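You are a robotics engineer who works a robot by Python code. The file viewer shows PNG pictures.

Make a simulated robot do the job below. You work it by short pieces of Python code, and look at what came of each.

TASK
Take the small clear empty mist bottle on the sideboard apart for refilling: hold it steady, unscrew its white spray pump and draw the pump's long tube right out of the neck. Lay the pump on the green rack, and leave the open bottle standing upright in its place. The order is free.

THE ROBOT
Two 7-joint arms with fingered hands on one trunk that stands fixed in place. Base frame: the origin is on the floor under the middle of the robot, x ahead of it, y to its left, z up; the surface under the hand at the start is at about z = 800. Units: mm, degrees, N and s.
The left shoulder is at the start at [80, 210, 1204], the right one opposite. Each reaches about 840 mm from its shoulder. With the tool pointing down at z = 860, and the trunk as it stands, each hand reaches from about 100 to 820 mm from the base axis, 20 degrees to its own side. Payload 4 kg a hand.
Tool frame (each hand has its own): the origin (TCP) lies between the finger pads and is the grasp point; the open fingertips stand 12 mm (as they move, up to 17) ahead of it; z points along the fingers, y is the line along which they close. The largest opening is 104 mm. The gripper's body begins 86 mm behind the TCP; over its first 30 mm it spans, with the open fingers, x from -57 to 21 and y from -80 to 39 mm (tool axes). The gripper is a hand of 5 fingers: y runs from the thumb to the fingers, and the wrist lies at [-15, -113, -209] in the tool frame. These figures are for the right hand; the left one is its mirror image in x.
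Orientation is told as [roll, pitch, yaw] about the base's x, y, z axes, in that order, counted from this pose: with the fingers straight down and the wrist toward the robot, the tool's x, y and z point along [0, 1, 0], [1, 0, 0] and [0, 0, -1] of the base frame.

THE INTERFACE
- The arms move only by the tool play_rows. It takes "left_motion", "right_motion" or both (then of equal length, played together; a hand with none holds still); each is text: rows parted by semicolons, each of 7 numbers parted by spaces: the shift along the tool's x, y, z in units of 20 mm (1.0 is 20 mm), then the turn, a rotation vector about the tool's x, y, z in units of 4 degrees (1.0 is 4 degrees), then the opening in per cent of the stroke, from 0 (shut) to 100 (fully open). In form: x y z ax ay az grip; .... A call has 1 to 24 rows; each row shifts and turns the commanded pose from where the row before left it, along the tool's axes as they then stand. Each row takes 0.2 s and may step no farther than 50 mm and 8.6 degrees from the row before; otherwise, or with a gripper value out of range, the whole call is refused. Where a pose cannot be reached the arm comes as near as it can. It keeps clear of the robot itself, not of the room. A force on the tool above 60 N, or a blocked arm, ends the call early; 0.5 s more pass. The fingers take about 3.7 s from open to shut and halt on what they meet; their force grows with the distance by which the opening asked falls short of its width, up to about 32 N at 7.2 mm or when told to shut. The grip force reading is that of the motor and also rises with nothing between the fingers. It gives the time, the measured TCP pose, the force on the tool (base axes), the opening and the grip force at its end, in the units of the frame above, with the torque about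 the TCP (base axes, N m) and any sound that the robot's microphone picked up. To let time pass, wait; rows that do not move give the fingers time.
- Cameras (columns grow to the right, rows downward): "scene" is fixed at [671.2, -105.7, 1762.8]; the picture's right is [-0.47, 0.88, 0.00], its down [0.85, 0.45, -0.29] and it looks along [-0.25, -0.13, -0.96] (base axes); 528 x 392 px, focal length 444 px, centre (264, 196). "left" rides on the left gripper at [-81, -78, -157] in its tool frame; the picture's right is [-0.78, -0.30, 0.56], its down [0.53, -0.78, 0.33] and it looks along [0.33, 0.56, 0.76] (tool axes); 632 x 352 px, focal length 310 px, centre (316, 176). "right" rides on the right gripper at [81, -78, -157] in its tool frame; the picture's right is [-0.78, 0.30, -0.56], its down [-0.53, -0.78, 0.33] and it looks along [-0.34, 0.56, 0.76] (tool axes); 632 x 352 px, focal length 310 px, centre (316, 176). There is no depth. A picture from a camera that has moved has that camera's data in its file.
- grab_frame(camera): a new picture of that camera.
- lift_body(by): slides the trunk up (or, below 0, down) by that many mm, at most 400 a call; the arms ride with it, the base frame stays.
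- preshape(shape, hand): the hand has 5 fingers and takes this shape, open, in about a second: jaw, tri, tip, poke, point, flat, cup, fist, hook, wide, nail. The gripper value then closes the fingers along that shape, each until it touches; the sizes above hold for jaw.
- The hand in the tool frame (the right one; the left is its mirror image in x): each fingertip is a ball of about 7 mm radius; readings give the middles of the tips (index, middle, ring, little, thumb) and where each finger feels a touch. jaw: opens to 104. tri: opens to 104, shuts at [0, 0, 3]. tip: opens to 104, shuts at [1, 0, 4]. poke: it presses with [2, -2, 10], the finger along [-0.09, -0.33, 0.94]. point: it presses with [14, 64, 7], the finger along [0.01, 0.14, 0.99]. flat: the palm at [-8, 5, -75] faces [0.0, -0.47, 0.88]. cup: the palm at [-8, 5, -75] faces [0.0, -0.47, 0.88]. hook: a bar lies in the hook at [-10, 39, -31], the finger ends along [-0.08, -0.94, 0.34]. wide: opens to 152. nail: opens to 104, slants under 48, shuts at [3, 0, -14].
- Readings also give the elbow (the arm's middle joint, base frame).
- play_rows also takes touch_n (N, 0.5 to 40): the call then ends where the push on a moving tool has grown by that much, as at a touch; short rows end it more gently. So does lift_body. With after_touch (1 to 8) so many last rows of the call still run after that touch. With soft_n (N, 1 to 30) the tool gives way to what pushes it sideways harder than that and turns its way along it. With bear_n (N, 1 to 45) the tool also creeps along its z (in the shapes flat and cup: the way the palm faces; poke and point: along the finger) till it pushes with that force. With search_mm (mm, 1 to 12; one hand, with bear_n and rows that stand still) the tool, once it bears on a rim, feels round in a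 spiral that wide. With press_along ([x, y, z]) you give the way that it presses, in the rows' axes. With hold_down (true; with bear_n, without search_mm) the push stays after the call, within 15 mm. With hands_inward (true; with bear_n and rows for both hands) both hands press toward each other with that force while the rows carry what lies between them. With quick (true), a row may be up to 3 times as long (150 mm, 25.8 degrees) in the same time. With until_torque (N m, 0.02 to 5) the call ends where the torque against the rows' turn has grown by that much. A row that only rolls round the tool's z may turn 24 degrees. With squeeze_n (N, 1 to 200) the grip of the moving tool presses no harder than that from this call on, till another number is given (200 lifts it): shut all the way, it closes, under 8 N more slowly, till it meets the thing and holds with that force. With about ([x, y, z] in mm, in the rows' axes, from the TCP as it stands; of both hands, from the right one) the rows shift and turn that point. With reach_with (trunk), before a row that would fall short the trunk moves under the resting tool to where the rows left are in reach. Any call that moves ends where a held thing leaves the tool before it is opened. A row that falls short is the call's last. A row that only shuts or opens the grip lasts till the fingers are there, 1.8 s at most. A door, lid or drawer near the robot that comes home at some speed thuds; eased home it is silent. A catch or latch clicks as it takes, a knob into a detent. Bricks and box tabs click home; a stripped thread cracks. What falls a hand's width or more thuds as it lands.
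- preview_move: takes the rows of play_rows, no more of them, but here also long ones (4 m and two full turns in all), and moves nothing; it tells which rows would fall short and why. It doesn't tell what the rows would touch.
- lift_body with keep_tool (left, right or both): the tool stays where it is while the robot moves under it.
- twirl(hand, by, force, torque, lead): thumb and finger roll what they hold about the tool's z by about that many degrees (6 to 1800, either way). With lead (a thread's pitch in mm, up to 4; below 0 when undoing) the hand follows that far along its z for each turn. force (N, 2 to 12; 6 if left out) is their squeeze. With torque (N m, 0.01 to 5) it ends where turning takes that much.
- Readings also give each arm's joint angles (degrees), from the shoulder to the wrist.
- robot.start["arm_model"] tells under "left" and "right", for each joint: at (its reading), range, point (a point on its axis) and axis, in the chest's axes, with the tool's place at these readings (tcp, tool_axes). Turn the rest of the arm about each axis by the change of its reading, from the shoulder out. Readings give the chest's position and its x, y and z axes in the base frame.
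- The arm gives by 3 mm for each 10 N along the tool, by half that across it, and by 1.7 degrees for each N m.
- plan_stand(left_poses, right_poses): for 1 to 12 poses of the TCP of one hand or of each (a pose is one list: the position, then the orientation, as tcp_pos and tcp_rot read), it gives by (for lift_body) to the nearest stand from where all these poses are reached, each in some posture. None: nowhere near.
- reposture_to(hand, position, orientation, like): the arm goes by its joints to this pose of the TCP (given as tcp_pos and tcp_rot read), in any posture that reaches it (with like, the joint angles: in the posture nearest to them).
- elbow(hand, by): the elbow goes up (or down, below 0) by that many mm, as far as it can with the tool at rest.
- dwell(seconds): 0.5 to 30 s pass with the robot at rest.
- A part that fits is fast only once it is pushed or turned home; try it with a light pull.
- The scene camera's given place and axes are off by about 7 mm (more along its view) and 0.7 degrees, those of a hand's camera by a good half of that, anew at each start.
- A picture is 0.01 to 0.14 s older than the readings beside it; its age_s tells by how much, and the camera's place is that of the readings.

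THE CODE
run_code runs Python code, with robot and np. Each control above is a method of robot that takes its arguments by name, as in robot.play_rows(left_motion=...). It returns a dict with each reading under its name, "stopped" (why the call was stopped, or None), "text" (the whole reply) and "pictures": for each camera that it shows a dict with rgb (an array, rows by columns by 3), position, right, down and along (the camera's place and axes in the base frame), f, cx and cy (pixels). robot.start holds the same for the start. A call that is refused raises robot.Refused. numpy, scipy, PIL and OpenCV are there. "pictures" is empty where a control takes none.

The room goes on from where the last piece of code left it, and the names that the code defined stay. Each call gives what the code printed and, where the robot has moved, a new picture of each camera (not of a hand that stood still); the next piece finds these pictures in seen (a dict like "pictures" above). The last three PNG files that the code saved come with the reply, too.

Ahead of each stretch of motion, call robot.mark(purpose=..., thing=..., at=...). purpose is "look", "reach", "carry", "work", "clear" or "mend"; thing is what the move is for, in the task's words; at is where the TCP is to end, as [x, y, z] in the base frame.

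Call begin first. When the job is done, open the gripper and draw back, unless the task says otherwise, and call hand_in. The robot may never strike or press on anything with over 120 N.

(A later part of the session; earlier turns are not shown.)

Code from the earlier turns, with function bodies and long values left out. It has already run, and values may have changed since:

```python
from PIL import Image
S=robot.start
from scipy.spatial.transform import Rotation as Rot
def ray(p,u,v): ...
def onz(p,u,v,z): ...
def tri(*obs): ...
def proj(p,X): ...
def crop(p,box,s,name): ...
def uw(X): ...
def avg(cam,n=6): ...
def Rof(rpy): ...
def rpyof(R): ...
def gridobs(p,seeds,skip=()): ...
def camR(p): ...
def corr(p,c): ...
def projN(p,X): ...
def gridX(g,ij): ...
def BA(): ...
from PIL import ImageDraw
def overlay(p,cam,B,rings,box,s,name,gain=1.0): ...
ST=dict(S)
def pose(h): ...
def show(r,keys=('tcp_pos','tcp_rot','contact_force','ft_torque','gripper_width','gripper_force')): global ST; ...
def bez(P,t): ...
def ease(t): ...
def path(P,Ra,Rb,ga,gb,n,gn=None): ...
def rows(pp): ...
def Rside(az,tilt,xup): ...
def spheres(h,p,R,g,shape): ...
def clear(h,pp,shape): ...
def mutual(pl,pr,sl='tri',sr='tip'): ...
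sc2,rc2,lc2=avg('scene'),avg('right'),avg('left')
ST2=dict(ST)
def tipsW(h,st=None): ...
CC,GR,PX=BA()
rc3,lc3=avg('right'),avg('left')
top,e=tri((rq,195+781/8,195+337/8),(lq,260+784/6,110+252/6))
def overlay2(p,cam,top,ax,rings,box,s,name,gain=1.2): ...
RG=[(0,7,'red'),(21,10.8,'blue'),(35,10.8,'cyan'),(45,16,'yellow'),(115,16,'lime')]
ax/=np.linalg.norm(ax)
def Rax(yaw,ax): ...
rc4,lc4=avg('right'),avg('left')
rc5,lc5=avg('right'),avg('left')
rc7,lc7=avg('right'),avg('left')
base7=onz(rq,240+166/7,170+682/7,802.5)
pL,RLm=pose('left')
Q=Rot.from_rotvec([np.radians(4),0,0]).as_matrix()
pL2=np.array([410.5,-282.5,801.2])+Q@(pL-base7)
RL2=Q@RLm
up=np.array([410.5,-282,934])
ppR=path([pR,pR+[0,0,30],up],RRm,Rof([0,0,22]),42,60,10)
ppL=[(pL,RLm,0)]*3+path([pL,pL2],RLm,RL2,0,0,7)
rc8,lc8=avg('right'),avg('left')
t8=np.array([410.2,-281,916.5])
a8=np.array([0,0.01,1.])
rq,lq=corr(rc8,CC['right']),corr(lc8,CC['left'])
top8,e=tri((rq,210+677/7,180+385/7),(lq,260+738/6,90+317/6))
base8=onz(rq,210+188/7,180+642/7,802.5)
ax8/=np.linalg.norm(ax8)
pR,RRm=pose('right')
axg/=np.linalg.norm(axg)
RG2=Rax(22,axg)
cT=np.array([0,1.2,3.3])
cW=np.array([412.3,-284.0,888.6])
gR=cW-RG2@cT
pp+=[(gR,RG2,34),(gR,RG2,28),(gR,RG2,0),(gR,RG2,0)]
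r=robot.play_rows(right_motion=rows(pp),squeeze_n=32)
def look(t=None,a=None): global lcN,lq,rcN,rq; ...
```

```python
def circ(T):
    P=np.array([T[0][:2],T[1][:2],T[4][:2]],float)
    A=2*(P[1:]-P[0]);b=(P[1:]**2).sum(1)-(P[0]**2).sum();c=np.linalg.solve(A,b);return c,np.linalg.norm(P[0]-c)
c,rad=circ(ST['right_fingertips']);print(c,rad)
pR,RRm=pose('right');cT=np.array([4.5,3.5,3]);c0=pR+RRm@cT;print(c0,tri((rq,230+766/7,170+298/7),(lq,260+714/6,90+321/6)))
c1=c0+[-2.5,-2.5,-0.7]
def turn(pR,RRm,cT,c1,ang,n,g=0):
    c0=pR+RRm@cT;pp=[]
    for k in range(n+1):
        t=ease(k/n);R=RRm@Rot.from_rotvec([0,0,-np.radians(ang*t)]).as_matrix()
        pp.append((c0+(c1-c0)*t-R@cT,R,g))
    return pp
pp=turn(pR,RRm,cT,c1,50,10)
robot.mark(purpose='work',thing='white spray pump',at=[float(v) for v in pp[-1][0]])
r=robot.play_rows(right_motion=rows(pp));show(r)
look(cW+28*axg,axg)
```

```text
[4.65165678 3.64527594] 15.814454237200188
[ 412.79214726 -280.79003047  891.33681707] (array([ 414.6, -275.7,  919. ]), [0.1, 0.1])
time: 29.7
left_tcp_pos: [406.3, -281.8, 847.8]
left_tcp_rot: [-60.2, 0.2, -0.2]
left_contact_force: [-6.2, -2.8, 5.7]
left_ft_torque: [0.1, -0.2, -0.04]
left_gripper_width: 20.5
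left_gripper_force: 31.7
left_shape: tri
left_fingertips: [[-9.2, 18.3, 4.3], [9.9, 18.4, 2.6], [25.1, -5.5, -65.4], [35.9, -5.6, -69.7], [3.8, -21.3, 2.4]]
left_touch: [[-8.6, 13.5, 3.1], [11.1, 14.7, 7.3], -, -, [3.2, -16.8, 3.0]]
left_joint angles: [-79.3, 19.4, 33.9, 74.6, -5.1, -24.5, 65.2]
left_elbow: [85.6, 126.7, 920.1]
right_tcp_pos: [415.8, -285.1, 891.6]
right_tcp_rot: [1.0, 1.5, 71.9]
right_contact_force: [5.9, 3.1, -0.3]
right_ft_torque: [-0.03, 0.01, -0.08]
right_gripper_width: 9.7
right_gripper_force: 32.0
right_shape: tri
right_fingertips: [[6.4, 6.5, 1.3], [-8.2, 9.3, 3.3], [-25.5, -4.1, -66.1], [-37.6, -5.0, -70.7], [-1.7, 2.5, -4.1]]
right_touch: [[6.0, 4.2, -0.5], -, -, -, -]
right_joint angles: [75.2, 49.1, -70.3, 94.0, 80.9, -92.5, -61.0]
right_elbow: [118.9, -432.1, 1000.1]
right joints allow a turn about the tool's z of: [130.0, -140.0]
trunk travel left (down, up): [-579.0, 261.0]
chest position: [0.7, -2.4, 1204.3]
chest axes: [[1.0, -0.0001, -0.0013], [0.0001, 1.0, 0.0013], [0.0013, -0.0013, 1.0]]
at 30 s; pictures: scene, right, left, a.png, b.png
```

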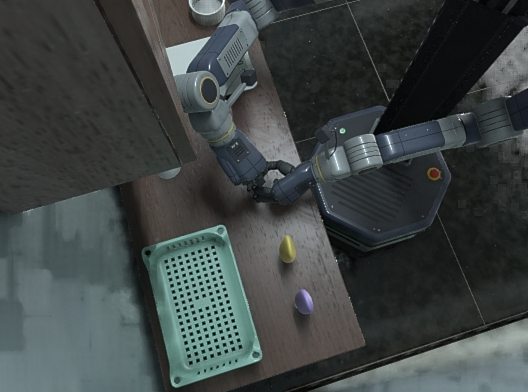

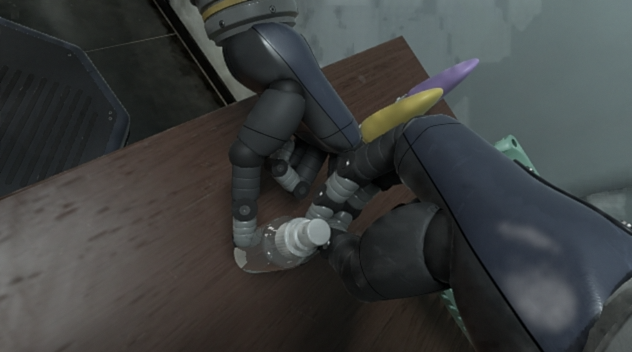

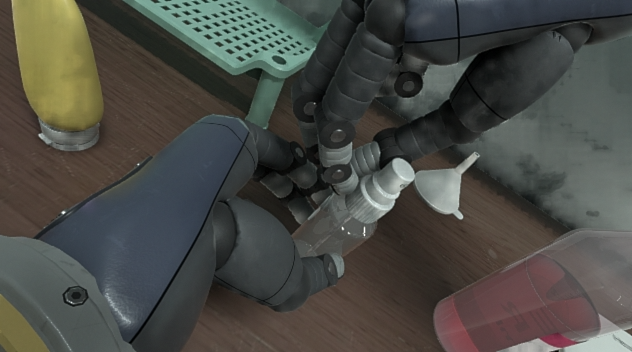

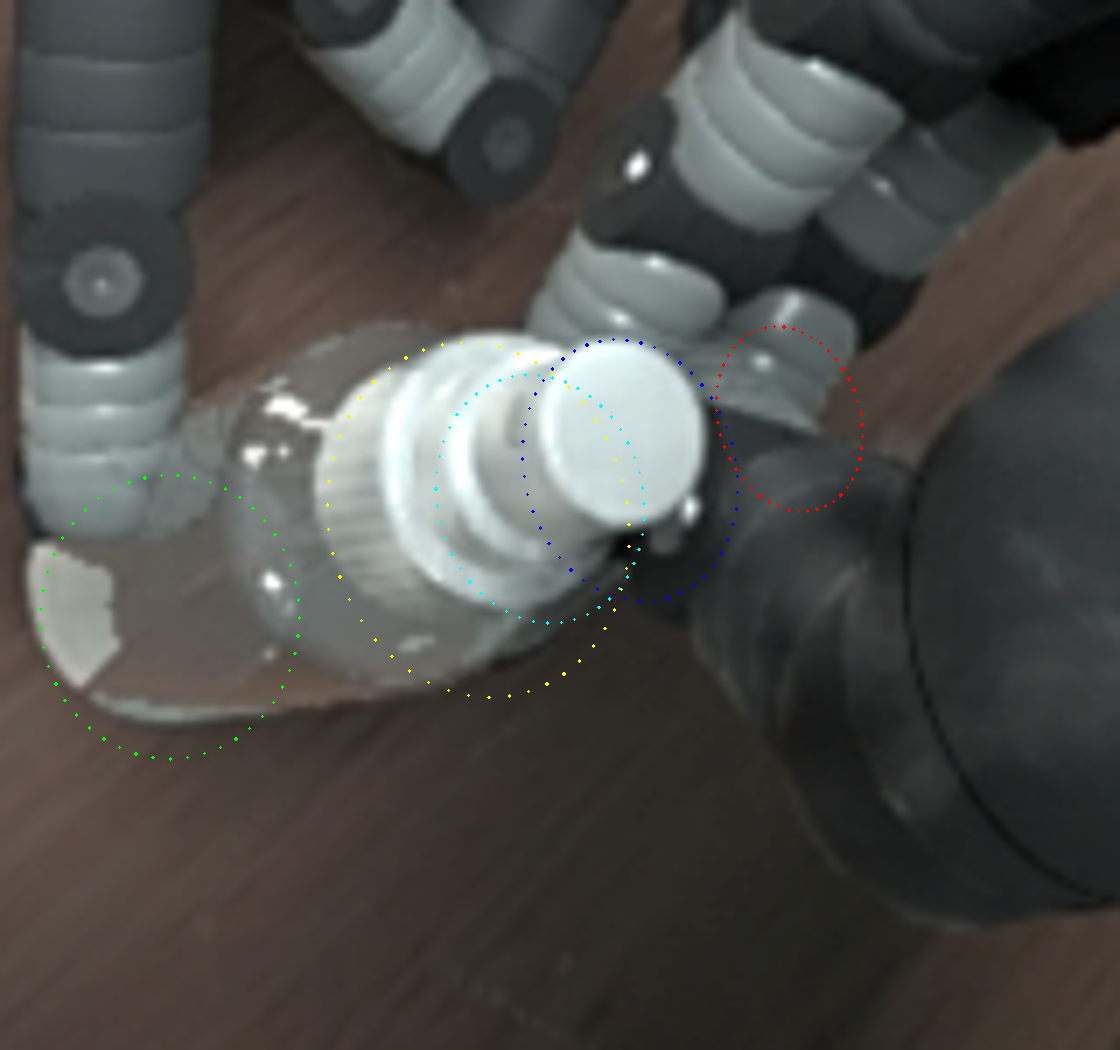

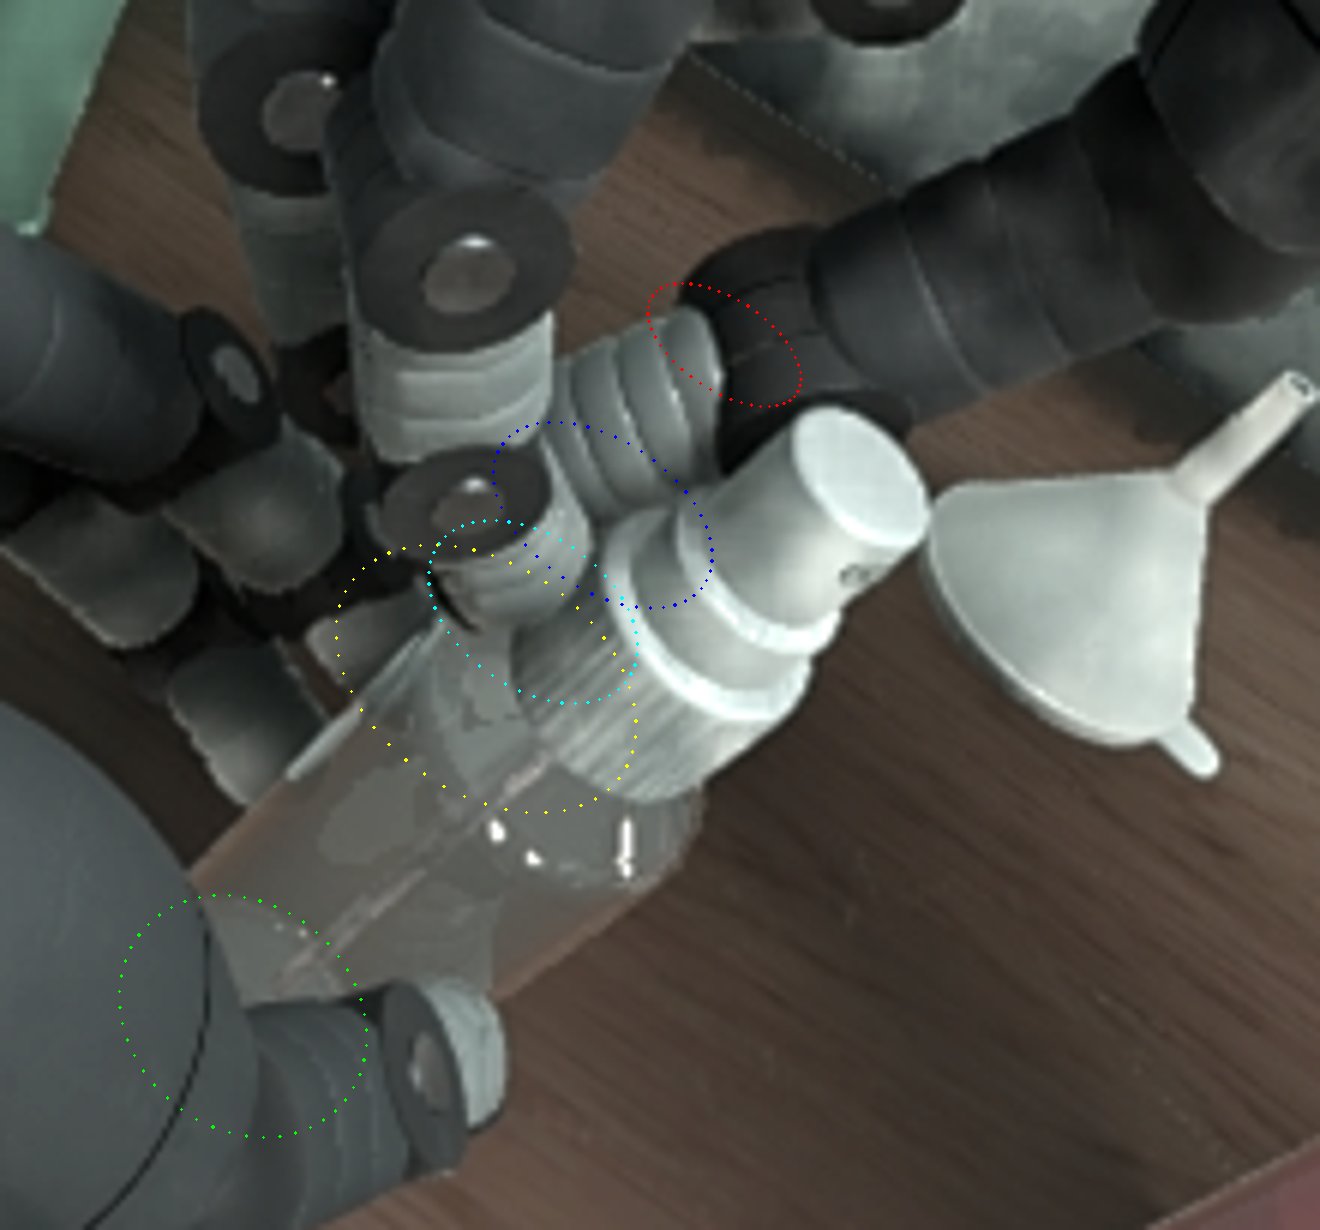

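```python
pR,RRm=pose('right')
robot.mark(purpose='mend',thing='white spray pump',at=[float(v) for v in pR])
r=robot.play_rows(right_motion='0 0 0 0 0 0 40');show(r)
look(cW+28*axg,axg)
```

```text
time: 31.9
left_tcp_pos: [409.7, -278.1, 845.0]
left_tcp_rot: [-60.3, 0.6, 0.1]
left_contact_force: [0.5, -0.1, 1.6]
left_mean force: [-2.13, -2.34, 3.29]
left_ft_torque: [-0.02, -0.06, 0.0]
left_gripper_width: 20.5
left_gripper_force: 32.3
left_shape: tri
left_fingertips: [[-7.5, 20.1, 4.4], [10.7, 17.2, 3.9], [25.1, -5.5, -65.4], [35.9, -5.6, -69.7], [-0.7, -19.4, 2.9]]
left_touch: [[-7.3, 17.3, 2.9], [9.8, 15.2, 5.2], -, -, [-0.8, -15.0, 2.3]]
left_joint angles: [-78.8, 19.2, 33.9, 74.5, -4.5, -24.5, 64.8]
left_elbow: [86.2, 123.0, 919.4]
right_tcp_pos: [416.3, -285.0, 891.9]
right_tcp_rot: [1.1, 1.5, 71.9]
right_contact_force: [-0.1, -0.7, 0.3]
right_mean force: [2.44, 1.64, 0.52]
right_ft_torque: [-0.07, -0.02, 0.03]
right_gripper_width: 43.3
right_gripper_force: 0.1
right_shape: tri
right_fingertips: [[10.0, 27.2, 3.6], [-9.2, 27.6, 4.2], [-25.6, -6.4, -55.5], [-37.2, -8.4, -62.0], [0.0, -28.8, 3.4]]
right_joint angles: [75.1, 49.2, -70.2, 94.1, 81.0, -92.6, -61.0]
right_elbow: [118.9, -432.1, 1000.1]
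right joints allow a turn about the tool's z of: [130.0, -140.0]
trunk travel left (down, up): [-579.0, 261.0]
chest position: [1.2, -2.6, 1204.2]
chest axes: [[1.0, 0.0001, -0.0017], [0.0, 1.0, 0.0015], [0.0017, -0.0015, 1.0]]
at 32 s; pictures: scene, right, left, a.png, b.png
```

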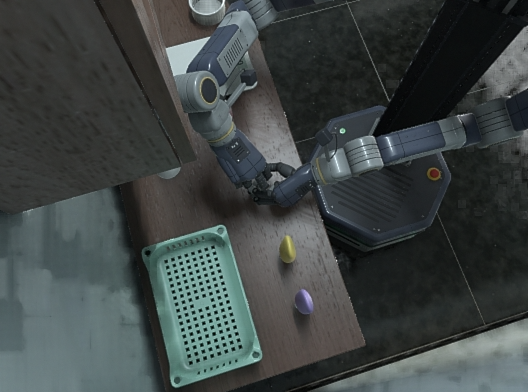

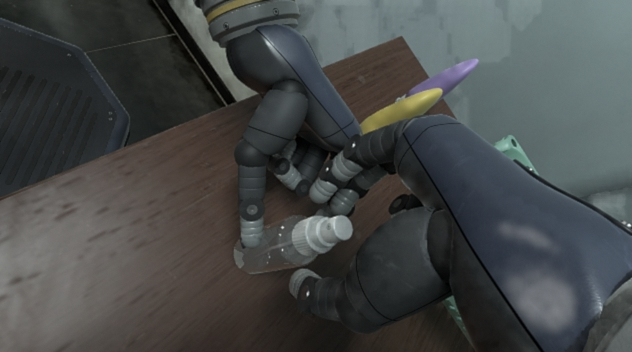

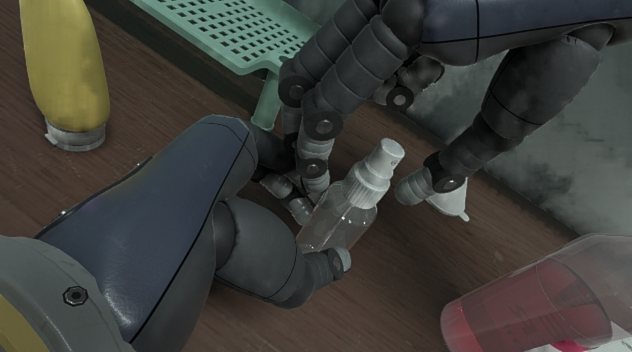

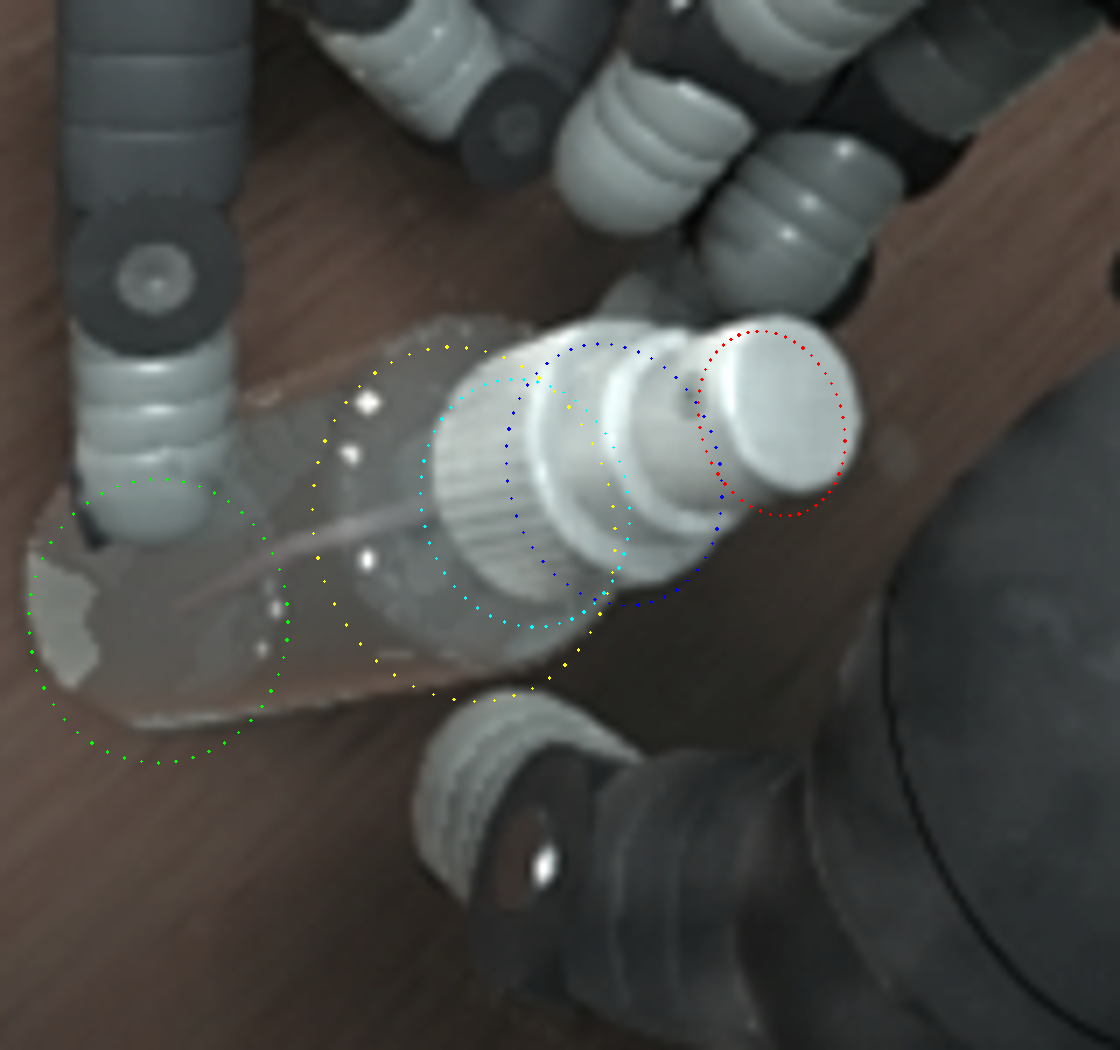

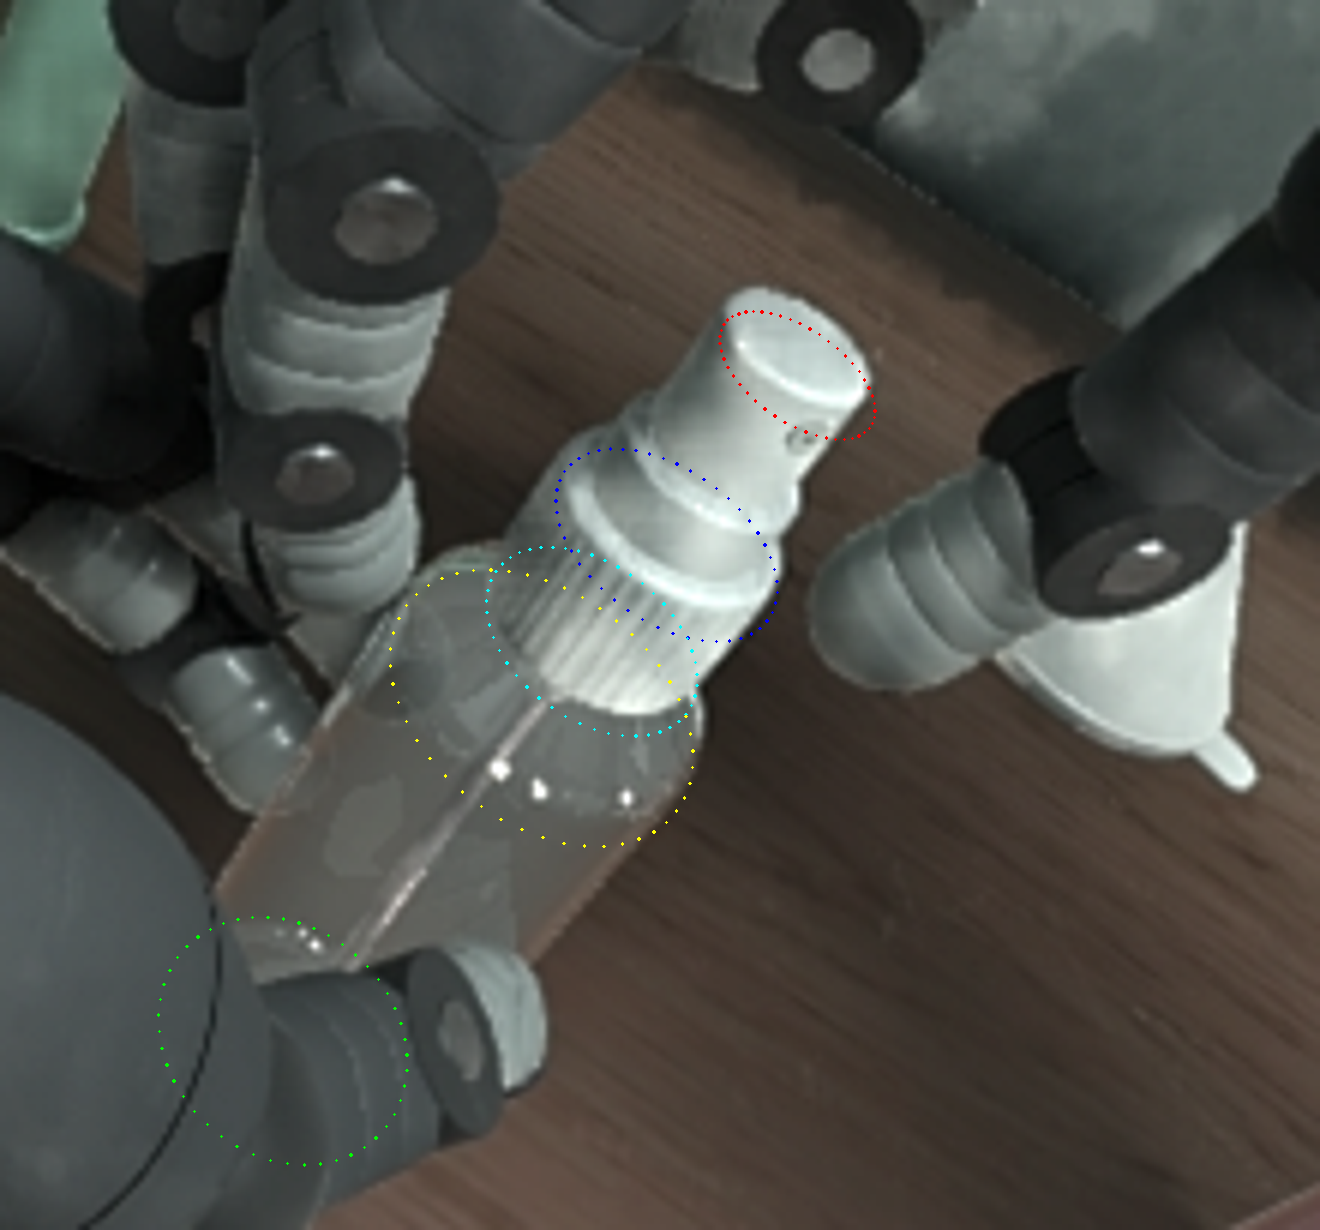

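```python
top9,e=tri((rq,230+787/7,170+403/7),(lq,260+798/6,90+348/6));print(top9,e)
base9=onz(rq,230+153/7,170+590/7,802);print(base9)
ax9=top9-base9;ax9/=np.linalg.norm(ax9);print(ax9)
def nozzle(q,uv,top,ax):
    o,d=ray(q,*uv);oc=o-top;op=oc-(oc@ax)*ax;dp=d-(d@ax)*ax
    a,b,c=dp@dp,2*op@dp,op@op-49;t=(-b-np.sqrt(max(b*b-4*a*c,0)))/2/a;X=oc+t*d;rr=X-(X@ax)*ax
    return round(np.degrees(np.arctan2(rr[1],rr[0]))%360),round(X@ax,1)
print(nozzle(corr(lc3,CC['left']),(260+767/6,110+337/6),top,ax),nozzle(corr(lc8,CC['left']),(260+732/6,90+408/6),top8,ax8),nozzle(lq,(260+803/6,90+438/6),top9,ax9))
pR,RRm=pose('right');print('collar in tool',RRm.T@(top9-28*ax9-pR))
print(tipsW('left'))
overlay2(rcN,'right',top9,ax9,RG,(230,170,390,320),7,'a.png',1.4);overlay2(lcN,'left',top9,ax9,RG,(260,90,480,295),6,'b.png',1.1)
im=Image.open('b.png');d=ImageDraw.Draw(im)
for X in tipsW('right')[[0,4]]:
    a=(projN(lq,X)[0]-[260,90])*6;rr=7*310*6/np.linalg.norm(X-lq['position']);d.ellipse([a[0]-rr,a[1]-rr,a[0]+rr,a[1]+rr],outline='magenta')
im.save('b.png')
im=Image.open('a.png');d=ImageDraw.Draw(im)
for X in tipsW('right')[[0,1,4]]:
    a=(projN(rq,X)[0]-[230,170])*7;rr=7*310*7/np.linalg.norm(X-rq['position']);d.ellipse([a[0]-rr,a[1]-rr,a[0]+rr,a[1]+rr],outline='magenta')
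im.save('a.png')
```

```text
[ 413.5 -282.2  918.5] [0.4, 0.4]
[ 407.91783556 -282.82445352  802.        ]
[0.04785998 0.0053539  0.99883971]
(157, np.float64(-3.7)) (160, np.float64(-3.6)) (166, np.float64(-2.6))
collar in tool [4.73203018 1.26810286 1.42587975]
[[ 429.8574156  -285.60274879  849.12399768]
 [ 426.77812777 -276.15644525  833.59385487]
 [ 404.1904599  -208.86499688  855.65735949]
 [ 403.9986792  -199.77924863  848.40805615]
 [ 390.29741624 -280.99972076  844.37440998]]
at 32 s; pictures: b.png, a.png
```

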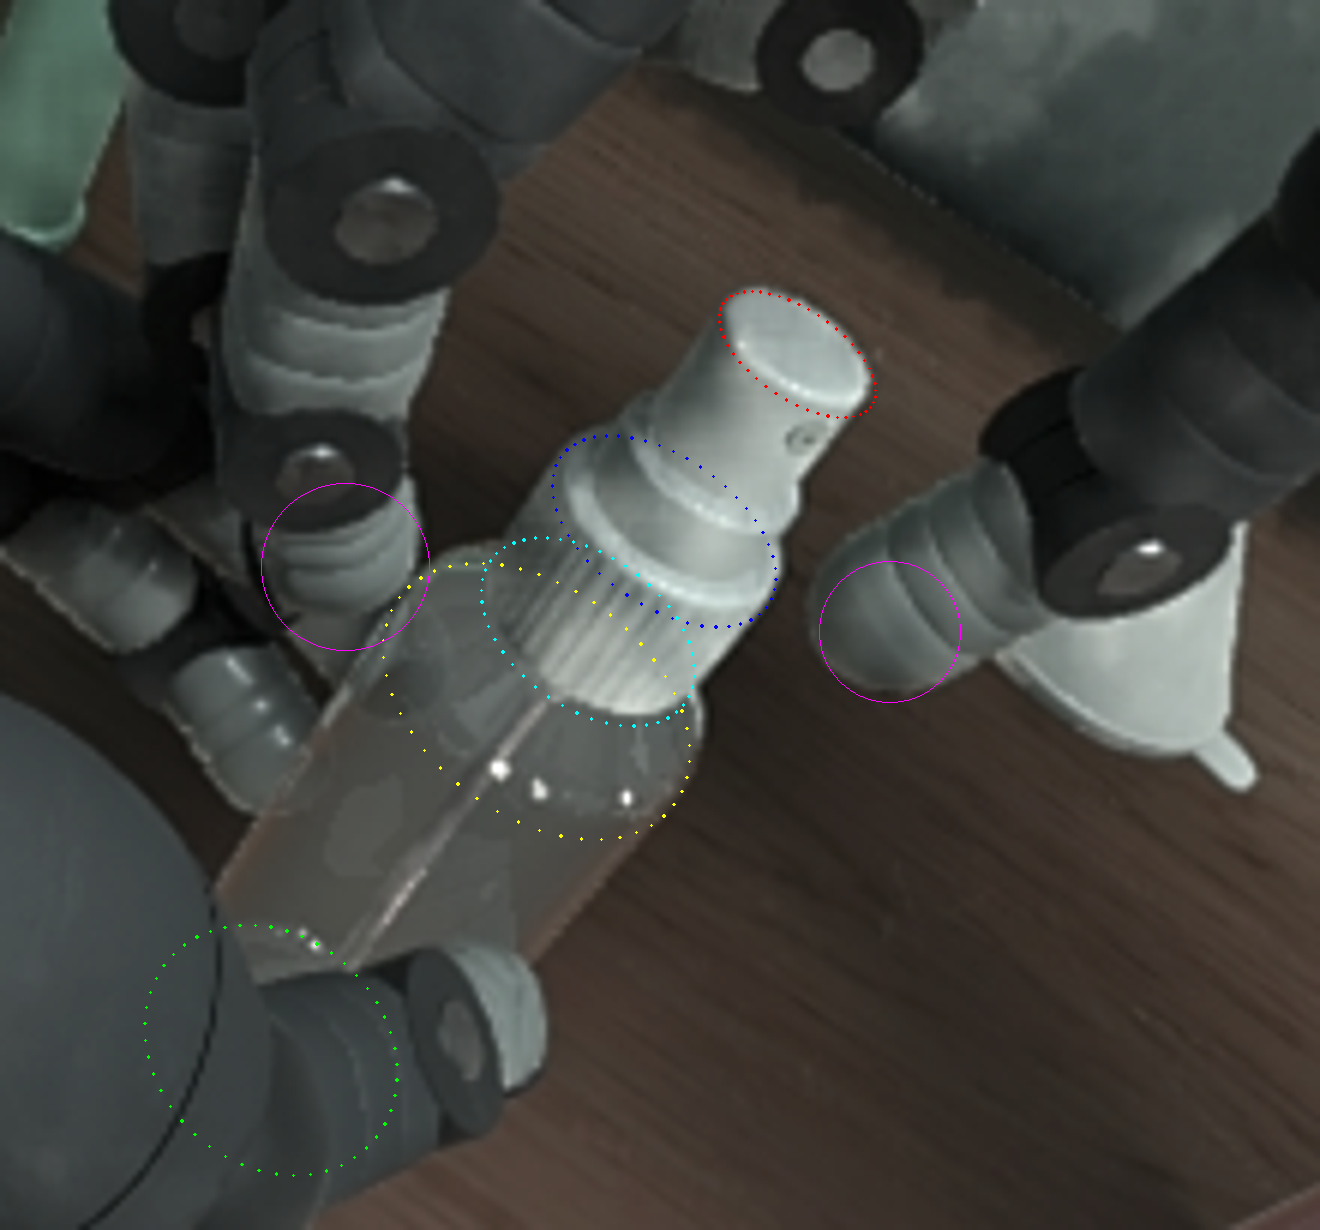

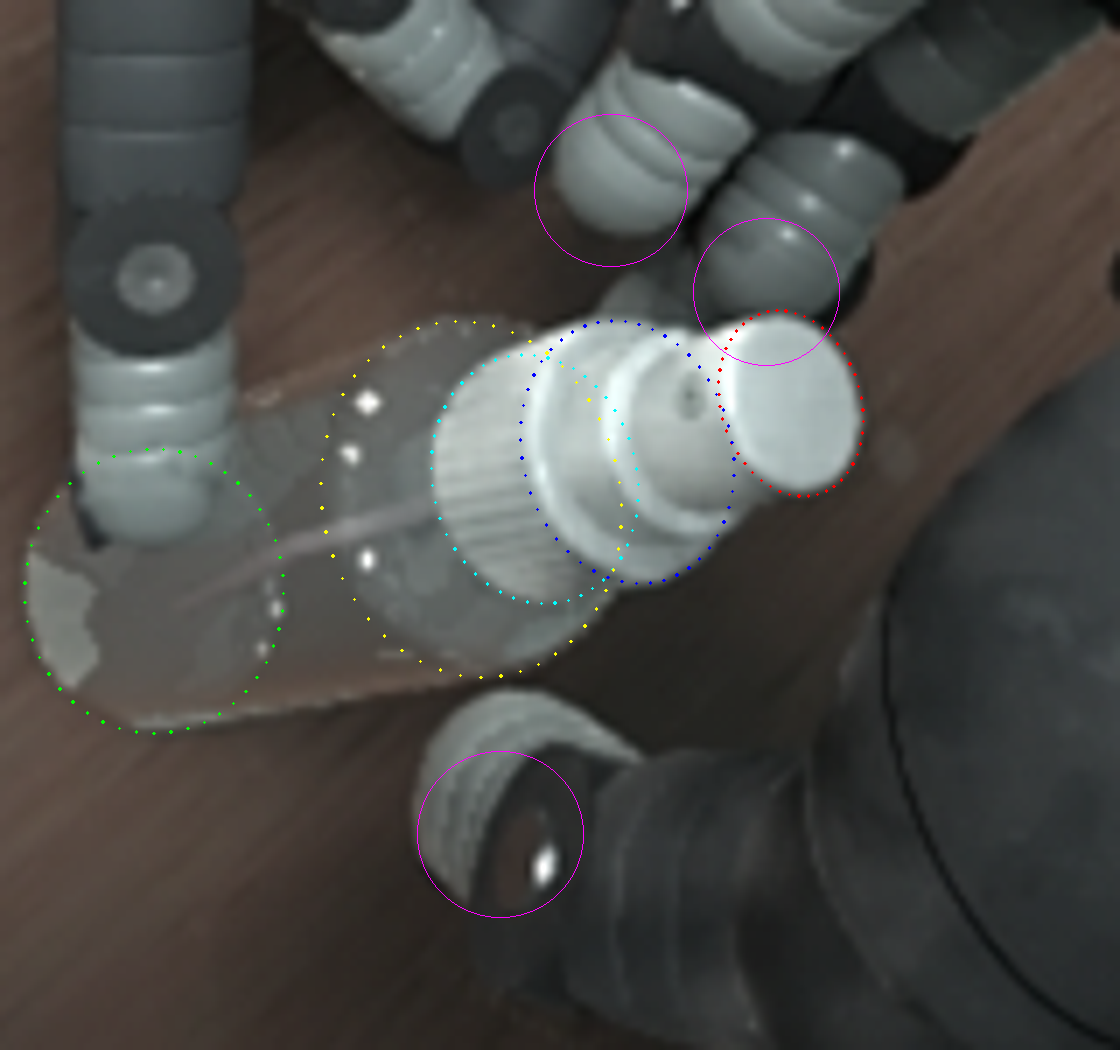

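```python
g=robot.grab_frame(camera='right');print([k for k in g.keys()]);print(g['text'])
def mount(h,st,p):
    R=Rof(st[h+'_tcp_rot']);return R.T@(np.array(p['position'])-st[h+'_tcp_pos']),R.T@camR(p)
print(mount('right',S,S['pictures']['right']))
print(mount('right',ST,r['pictures']['right'])[0],mount('right',ST,rcN)[0],mount('right',ST2,rc2)[0])
print(mount('left',S,S['pictures']['left'])[0],mount('left',ST,lcN)[0],mount('left',ST2,lc2)[0])
MT={h:mount(h,S,S['pictures'][h]) for h in('left','right')}
def toolcam(p,h='right'):
    q=dict(p);q['position']=MT[h][0];q['right'],q['down'],q['along']=MT[h][1].T;return corr(q,CC[h])
def tcp_from(p,h='right'):
    R=camR(p)@MT[h][1].T;return np.array(p['position'])-R@MT[h][0],R
for n,p in [('2',rc2),('3',rc3),('4',rc4),('5',rc5),('7',rc7),('8',rc8),('N',rcN)]: print(n,tcp_from(p)[0].round(1),rpyof(tcp_from(p)[1]).round(1))
for n,p in [('2',lc2),('3',lc3),('4',lc4),('5',lc5),('7',lc7),('8',lc8),('N',lcN)]: print(n,tcp_from(p,'left')[0].round(1),rpyof(tcp_from(p,'left')[1]).round(1))
for z in(-22,-24,-26): print(z,'rc4 top',onz(toolcam(rc4),240+729/7,170+402/7,z).round(1),'now',onz(toolcam(rcN),230+787/7,170+403/7,z).round(1))
```

```text
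['stopped', 'text', 'taken', 'pictures']
taken
(array([  82.21158475,  -78.23275633, -157.7204526 ]), array([[-0.77654382, -0.53292285, -0.33609554],
       [ 0.29377328, -0.77804966,  0.55524618],
       [-0.55746975,  0.33242884,  0.76074663]]))
Traceback (most recent call last):
  File "code24", line 6, in <module>
    print(mount('right',ST,r['pictures']['right'])[0],mount('right',ST,rcN)[0],mount('right',ST2,rc2)[0])
                           ~~~~~~~~~~~~~^^^^^^^^^
KeyError: 'right'
at 32 s; pictures: none, as the robot has not moved
```

```python
print(mount('right',ST,rcN)[0],mount('right',ST2,rc2)[0])
print(mount('left',S,S['pictures']['left'])[0],mount('left',ST,lcN)[0],mount('left',ST2,lc2)[0])
MT={h:(np.array([81*(1 if h=='right' else -1),-78,-157.]),mount(h,S,S['pictures'][h])[1]) for h in('left','right')}
def toolcam(p,h='right'):
    q=dict(p);q['position']=MT[h][0];q['right'],q['down'],q['along']=MT[h][1].T;return corr(q,CC[h])
def tcp_from(p,h='right'):
    R=camR(p)@MT[h][1].T;return np.array(p['position'])-R@MT[h][0],R
for n,p in [('2',rc2),('3',rc3),('4',rc4),('5',rc5),('7',rc7),('8',rc8),('N',rcN)]: print(n,tcp_from(p)[0].round(1),rpyof(tcp_from(p)[1]).round(1))
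for n,p in [('2',lc2),('3',lc3),('4',lc4),('5',lc5),('7',lc7),('8',lc8),('N',lcN)]: print(n,tcp_from(p,'left')[0].round(1),rpyof(tcp_from(p,'left')[1]).round(1))
for z in(-22,-24,-26): print(z,'rc4 top',onz(toolcam(rc4),240+729/7,170+402/7,z).round(1),'now',onz(toolcam(rcN),230+787/7,170+403/7,z).round(1))
```

```text
[  82.5318834  -77.5544211 -159.4700285] [  81.78676462  -79.90635227 -158.7       ]
[ -81.42781464  -80.7172859  -156.02185988] [ -80.872918    -77.78914625 -157.72209693] [ -80.35143868  -78.35959762 -157.45256353]
2 [ 403.4 -281.8  958. ] [ 0.   0.1 24.6]
3 [ 403.5 -281.8  957.8] [ 0.1  0.1 24.6]
4 [ 411.  -277.6  893.5] [-0.6  2.2 20.3]
5 [ 410.4 -277.4  894.2] [ 1.1  2.3 60.3]
7 [ 407.5 -278.3  894.9] [ 2.   1.1 81.7]
8 [ 411.  -282.9  935.9] [-0.2 -0.2 21.6]
N [ 414.6 -283.7  894.2] [ 1.2  1.6 72.2]
2 [ 403.7 -241.7  873.8] [-63.7  -0.2  -0.4]
3 [ 407.5 -276.9  845.2] [-63.9   0.3  -0.3]
4 [ 407.5 -276.9  845.3] [-63.9   0.3  -0.3]
5 [ 409.1 -277.6  846.2] [-64.    0.3  -0.1]
7 [ 410.7 -276.1  846.1] [-63.8   0.8  -0.1]
8 [ 408.1 -278.3  844.4] [-60.1   0.7  -0.1]
N [ 409.  -277.1  844.6] [-60.1   0.8  -0.1]
-22 rc4 top [  0.    2.1 -22. ] now [  1.    1.4 -22. ]
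-24 rc4 top [  1.3   0.9 -24. ] now [  2.3   0.3 -24. ]
-26 rc4 top [  2.6  -0.3 -26. ] now [  3.5  -0.9 -26. ]
at 32 s; pictures: none, as the robot has not moved
```

```python
def turn2(pR,RRm,cT0,cT1,ang,n,g0,g1=None,dW=np.zeros(3)):
    c0=pR+RRm@np.array(cT0,float);pp=[];g1=g0 if g1 is None else g1
    for k in range(n+1):
        t=ease(k/n);R=RRm@Rot.from_rotvec([0,0,-np.radians(ang*t)]).as_matrix()
        pp.append((c0+np.array(dW)*t-R@(np.array(cT0)*(1-t)+np.array(cT1)*t),R,g0+(g1-g0)*k/n))
    return pp
pR,RRm=pose('right')
pp=turn2(pR,RRm,[3.8,-1.5,4],[-0.7,1.5,3.3],-50,5,41,32)
pp+=[(pp[-1][0],pp[-1][1],13)]*2
robot.mark(purpose='mend',thing='white spray pump',at=[float(v) for v in pp[-1][0]])
r=robot.play_rows(right_motion=rows(pp),squeeze_n=26);show(r)
print(circ(ST['right_fingertips']))
look(top9,ax9)
```

```text
time: 34.7
left_tcp_pos: [409.4, -278.3, 844.8]
left_tcp_rot: [-60.0, 0.7, 0.1]
left_contact_force: [-0.7, 0.1, 2.3]
left_mean force: [-0.41, 0.12, 2.01]
left_ft_torque: [-0.01, 0.02, 0.02]
left_gripper_width: 20.4
left_gripper_force: 32.6
left_shape: tri
left_fingertips: [[-7.9, 20.5, 4.0], [8.2, 18.1, 3.7], [25.1, -5.5, -65.4], [35.9, -5.6, -69.7], [1.1, -18.5, 3.3]]
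left_touch: [[-8.3, 16.0, 2.8], [8.0, 14.7, 6.0], -, -, [0.3, -15.5, 3.3]]
left_joint angles: [-78.8, 19.3, 33.9, 74.6, -4.5, -24.8, 64.8]
left_elbow: [85.5, 125.2, 915.8]
right_tcp_pos: [408.4, -286.9, 892.6]
right_tcp_rot: [-0.5, 2.2, 22.0]
right_contact_force: [1.0, 0.0, -0.5]
right_mean force: [0.27, 0.15, -0.25]
right_ft_torque: [-0.02, -0.06, -0.03]
right_gripper_width: 16.3
right_gripper_force: 18.6
right_shape: tri
right_fingertips: [[9.2, 15.0, 4.4], [-10.0, 13.8, 3.2], [-24.7, -7.4, -62.8], [-36.0, -7.8, -68.8], [-0.3, -13.5, 2.0]]
right_touch: [[6.0, 11.7, 4.2], [-5.8, 11.6, 4.3], -, -, [1.2, -9.3, 2.4]]
right_joint angles: [90.5, 32.7, -77.4, 116.4, 46.3, -84.8, -15.7]
right_elbow: [60.1, -367.3, 951.4]
right joints allow a turn about the tool's z of: [80.0, -190.0]
trunk travel left (down, up): [-579.0, 261.0]
chest position: [2.6, -2.5, 1204.7]
chest axes: [[1.0, 0.0, -0.0015], [0.0, 1.0, 0.0014], [0.0015, -0.0014, 1.0]]
(array([0.36808511, 2.1106383 ]), np.float64(15.624927704676567))
at 35 s; pictures: scene, right, a.png, b.png
```

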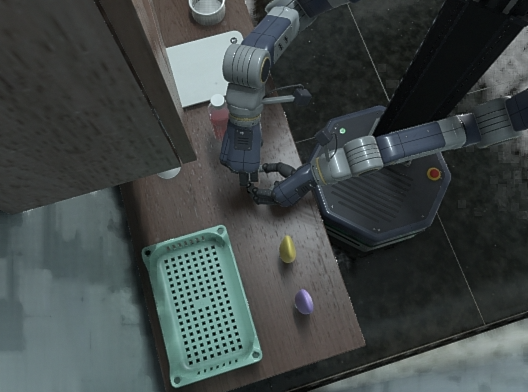

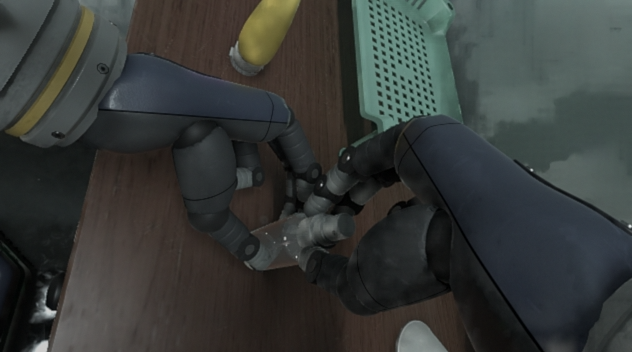

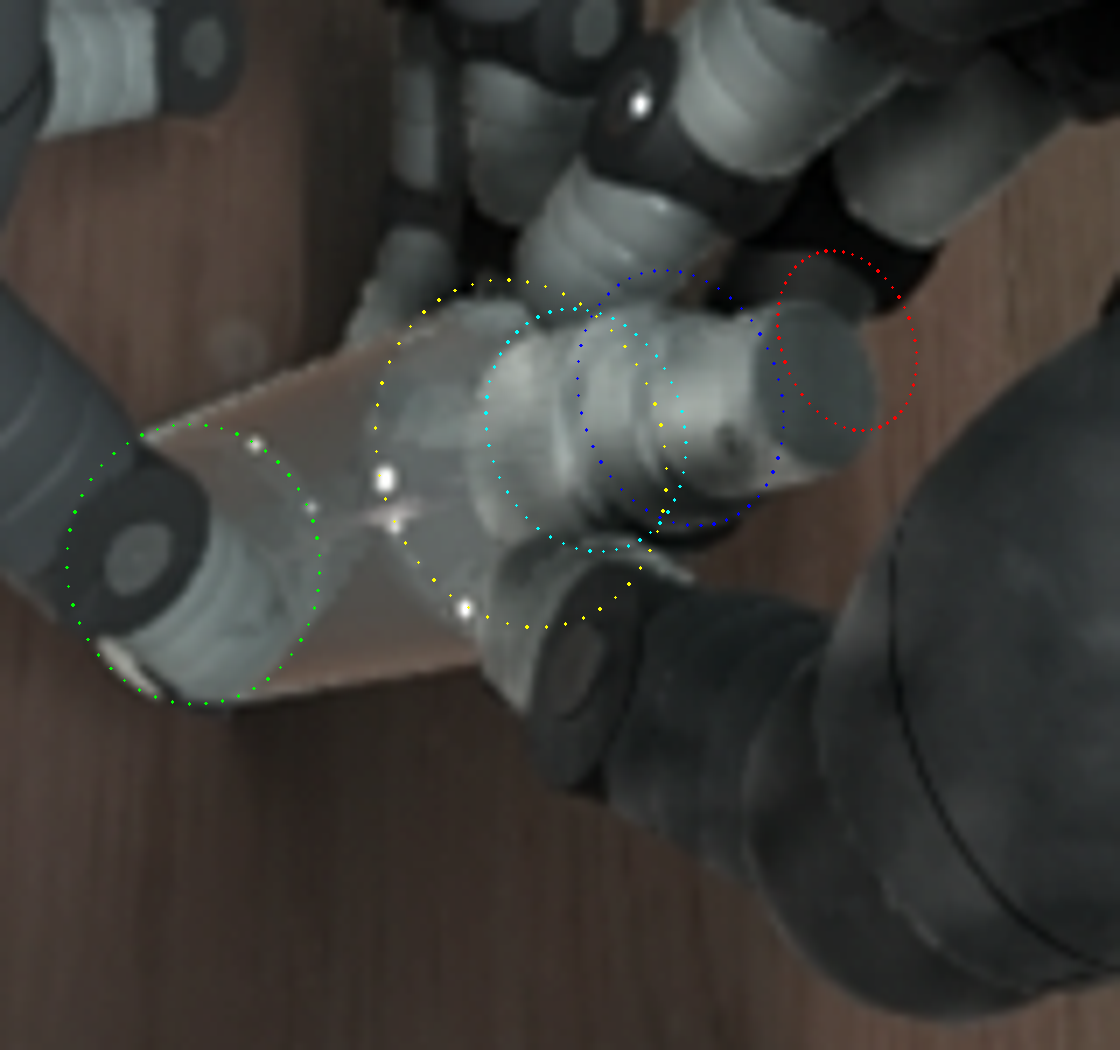

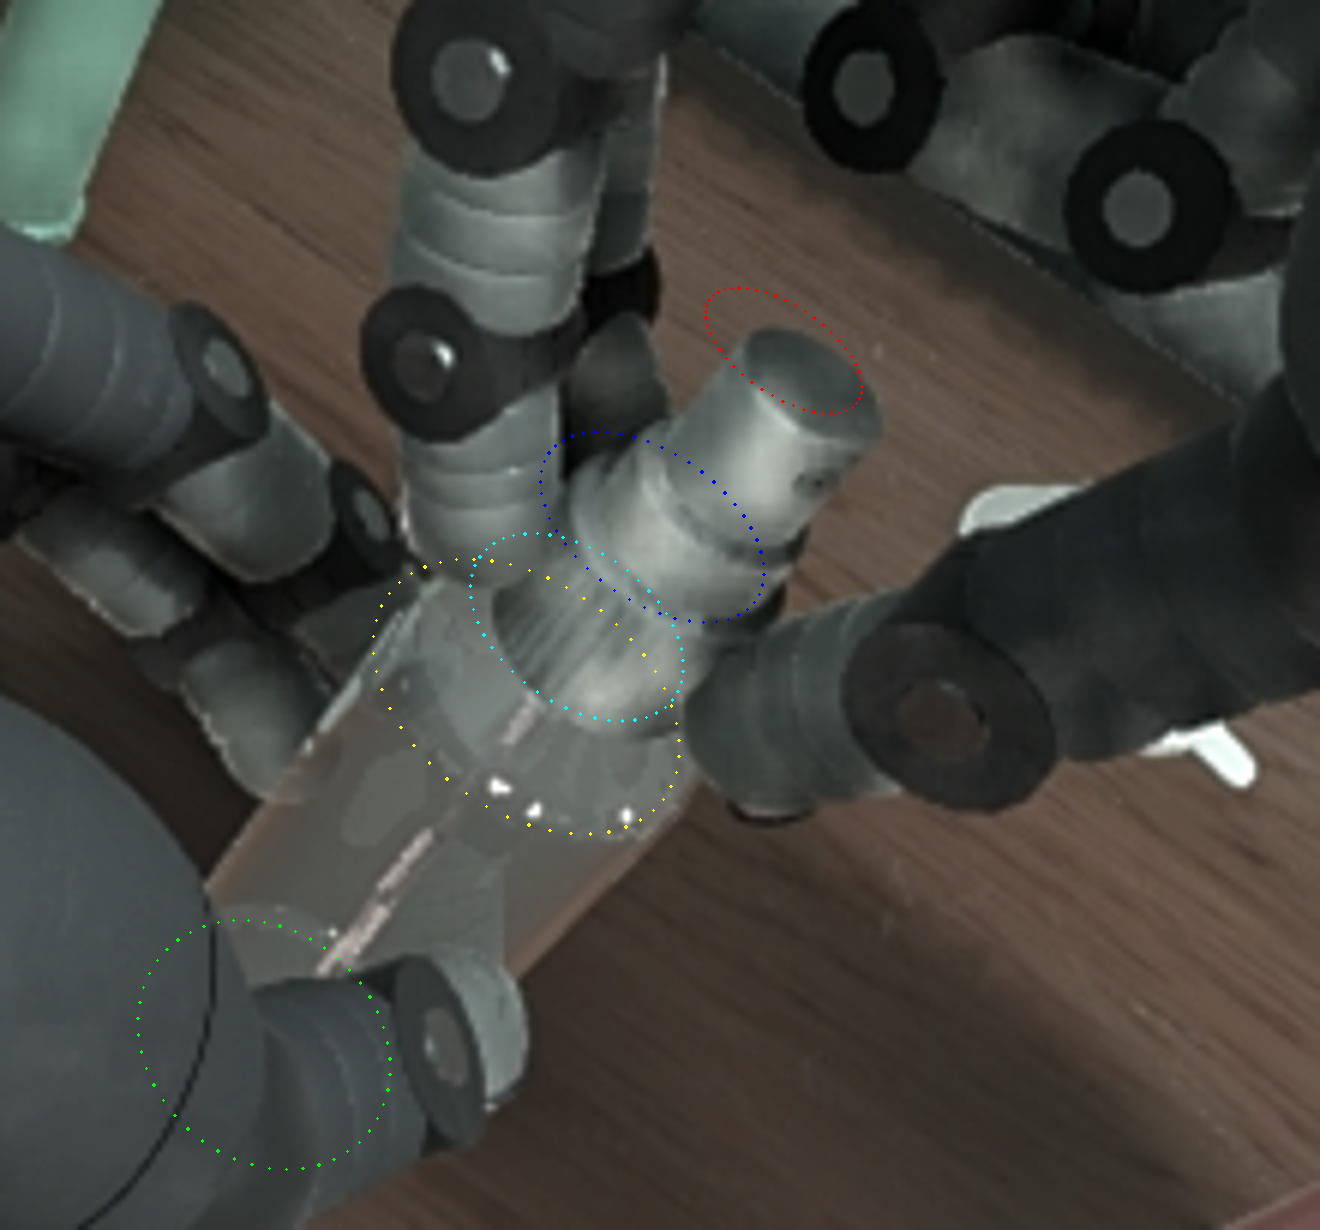

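```python
pR,RRm=pose('right')
pp=turn2(pR,RRm,[0.4,2.2,3],[1.0,2.2,3],40,6,13)
robot.mark(purpose='work',thing='white spray pump',at=[float(v) for v in pp[-1][0]])
r=robot.play_rows(right_motion=rows(pp));show(r)
print(circ(ST['right_fingertips']))
look(top9,ax9)
```

```text
time: 36.4
left_tcp_pos: [409.5, -278.1, 844.5]
left_tcp_rot: [-60.0, 0.7, 0.1]
left_contact_force: [1.0, -0.5, 0.7]
left_ft_torque: [0.0, -0.03, 0.04]
left_gripper_width: 20.5
left_gripper_force: 32.0
left_shape: tri
left_fingertips: [[-7.9, 20.5, 4.0], [8.2, 18.1, 3.7], [25.1, -5.5, -65.4], [35.9, -5.6, -69.7], [-0.1, -19.1, 3.2]]
left_touch: [[-7.9, 16.5, 3.5], [8.2, 14.5, 5.6], -, -, [-1.3, -15.1, 3.3]]
left_joint angles: [-78.9, 19.3, 33.9, 74.4, -4.6, -24.5, 64.8]
left_elbow: [84.3, 127.7, 914.1]
right_tcp_pos: [409.5, -287.3, 892.6]
right_tcp_rot: [1.1, 1.8, 62.2]
right_contact_force: [1.3, 1.6, 2.3]
right_ft_torque: [0.02, 0.0, -0.03]
right_gripper_width: 16.5
right_gripper_force: 17.0
right_shape: tri
right_fingertips: [[10.5, 14.4, 4.7], [-9.9, 14.3, 2.9], [-24.8, -3.8, -66.2], [-36.3, -6.3, -70.3], [-0.4, -14.3, 2.9]]
right_touch: [[6.9, 10.8, 4.2], [-6.6, 10.9, 2.9], -, -, [0.0, -8.9, 2.1]]
right_joint angles: [79.8, 46.2, -71.5, 99.1, 76.4, -89.9, -52.7]
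right_elbow: [100.0, -421.3, 993.9]
right joints allow a turn about the tool's z of: [120.0, -150.0]
trunk travel left (down, up): [-579.0, 261.0]
chest position: [0.7, -1.4, 1204.3]
chest axes: [[1.0, 0.0, -0.0015], [0.0, 1.0, 0.0014], [0.0015, -0.0014, 1.0]]
(array([0.36136912, 1.83069953]), np.float64(16.14865784998118))
at 36 s; pictures: scene, right, a.png, b.png
```

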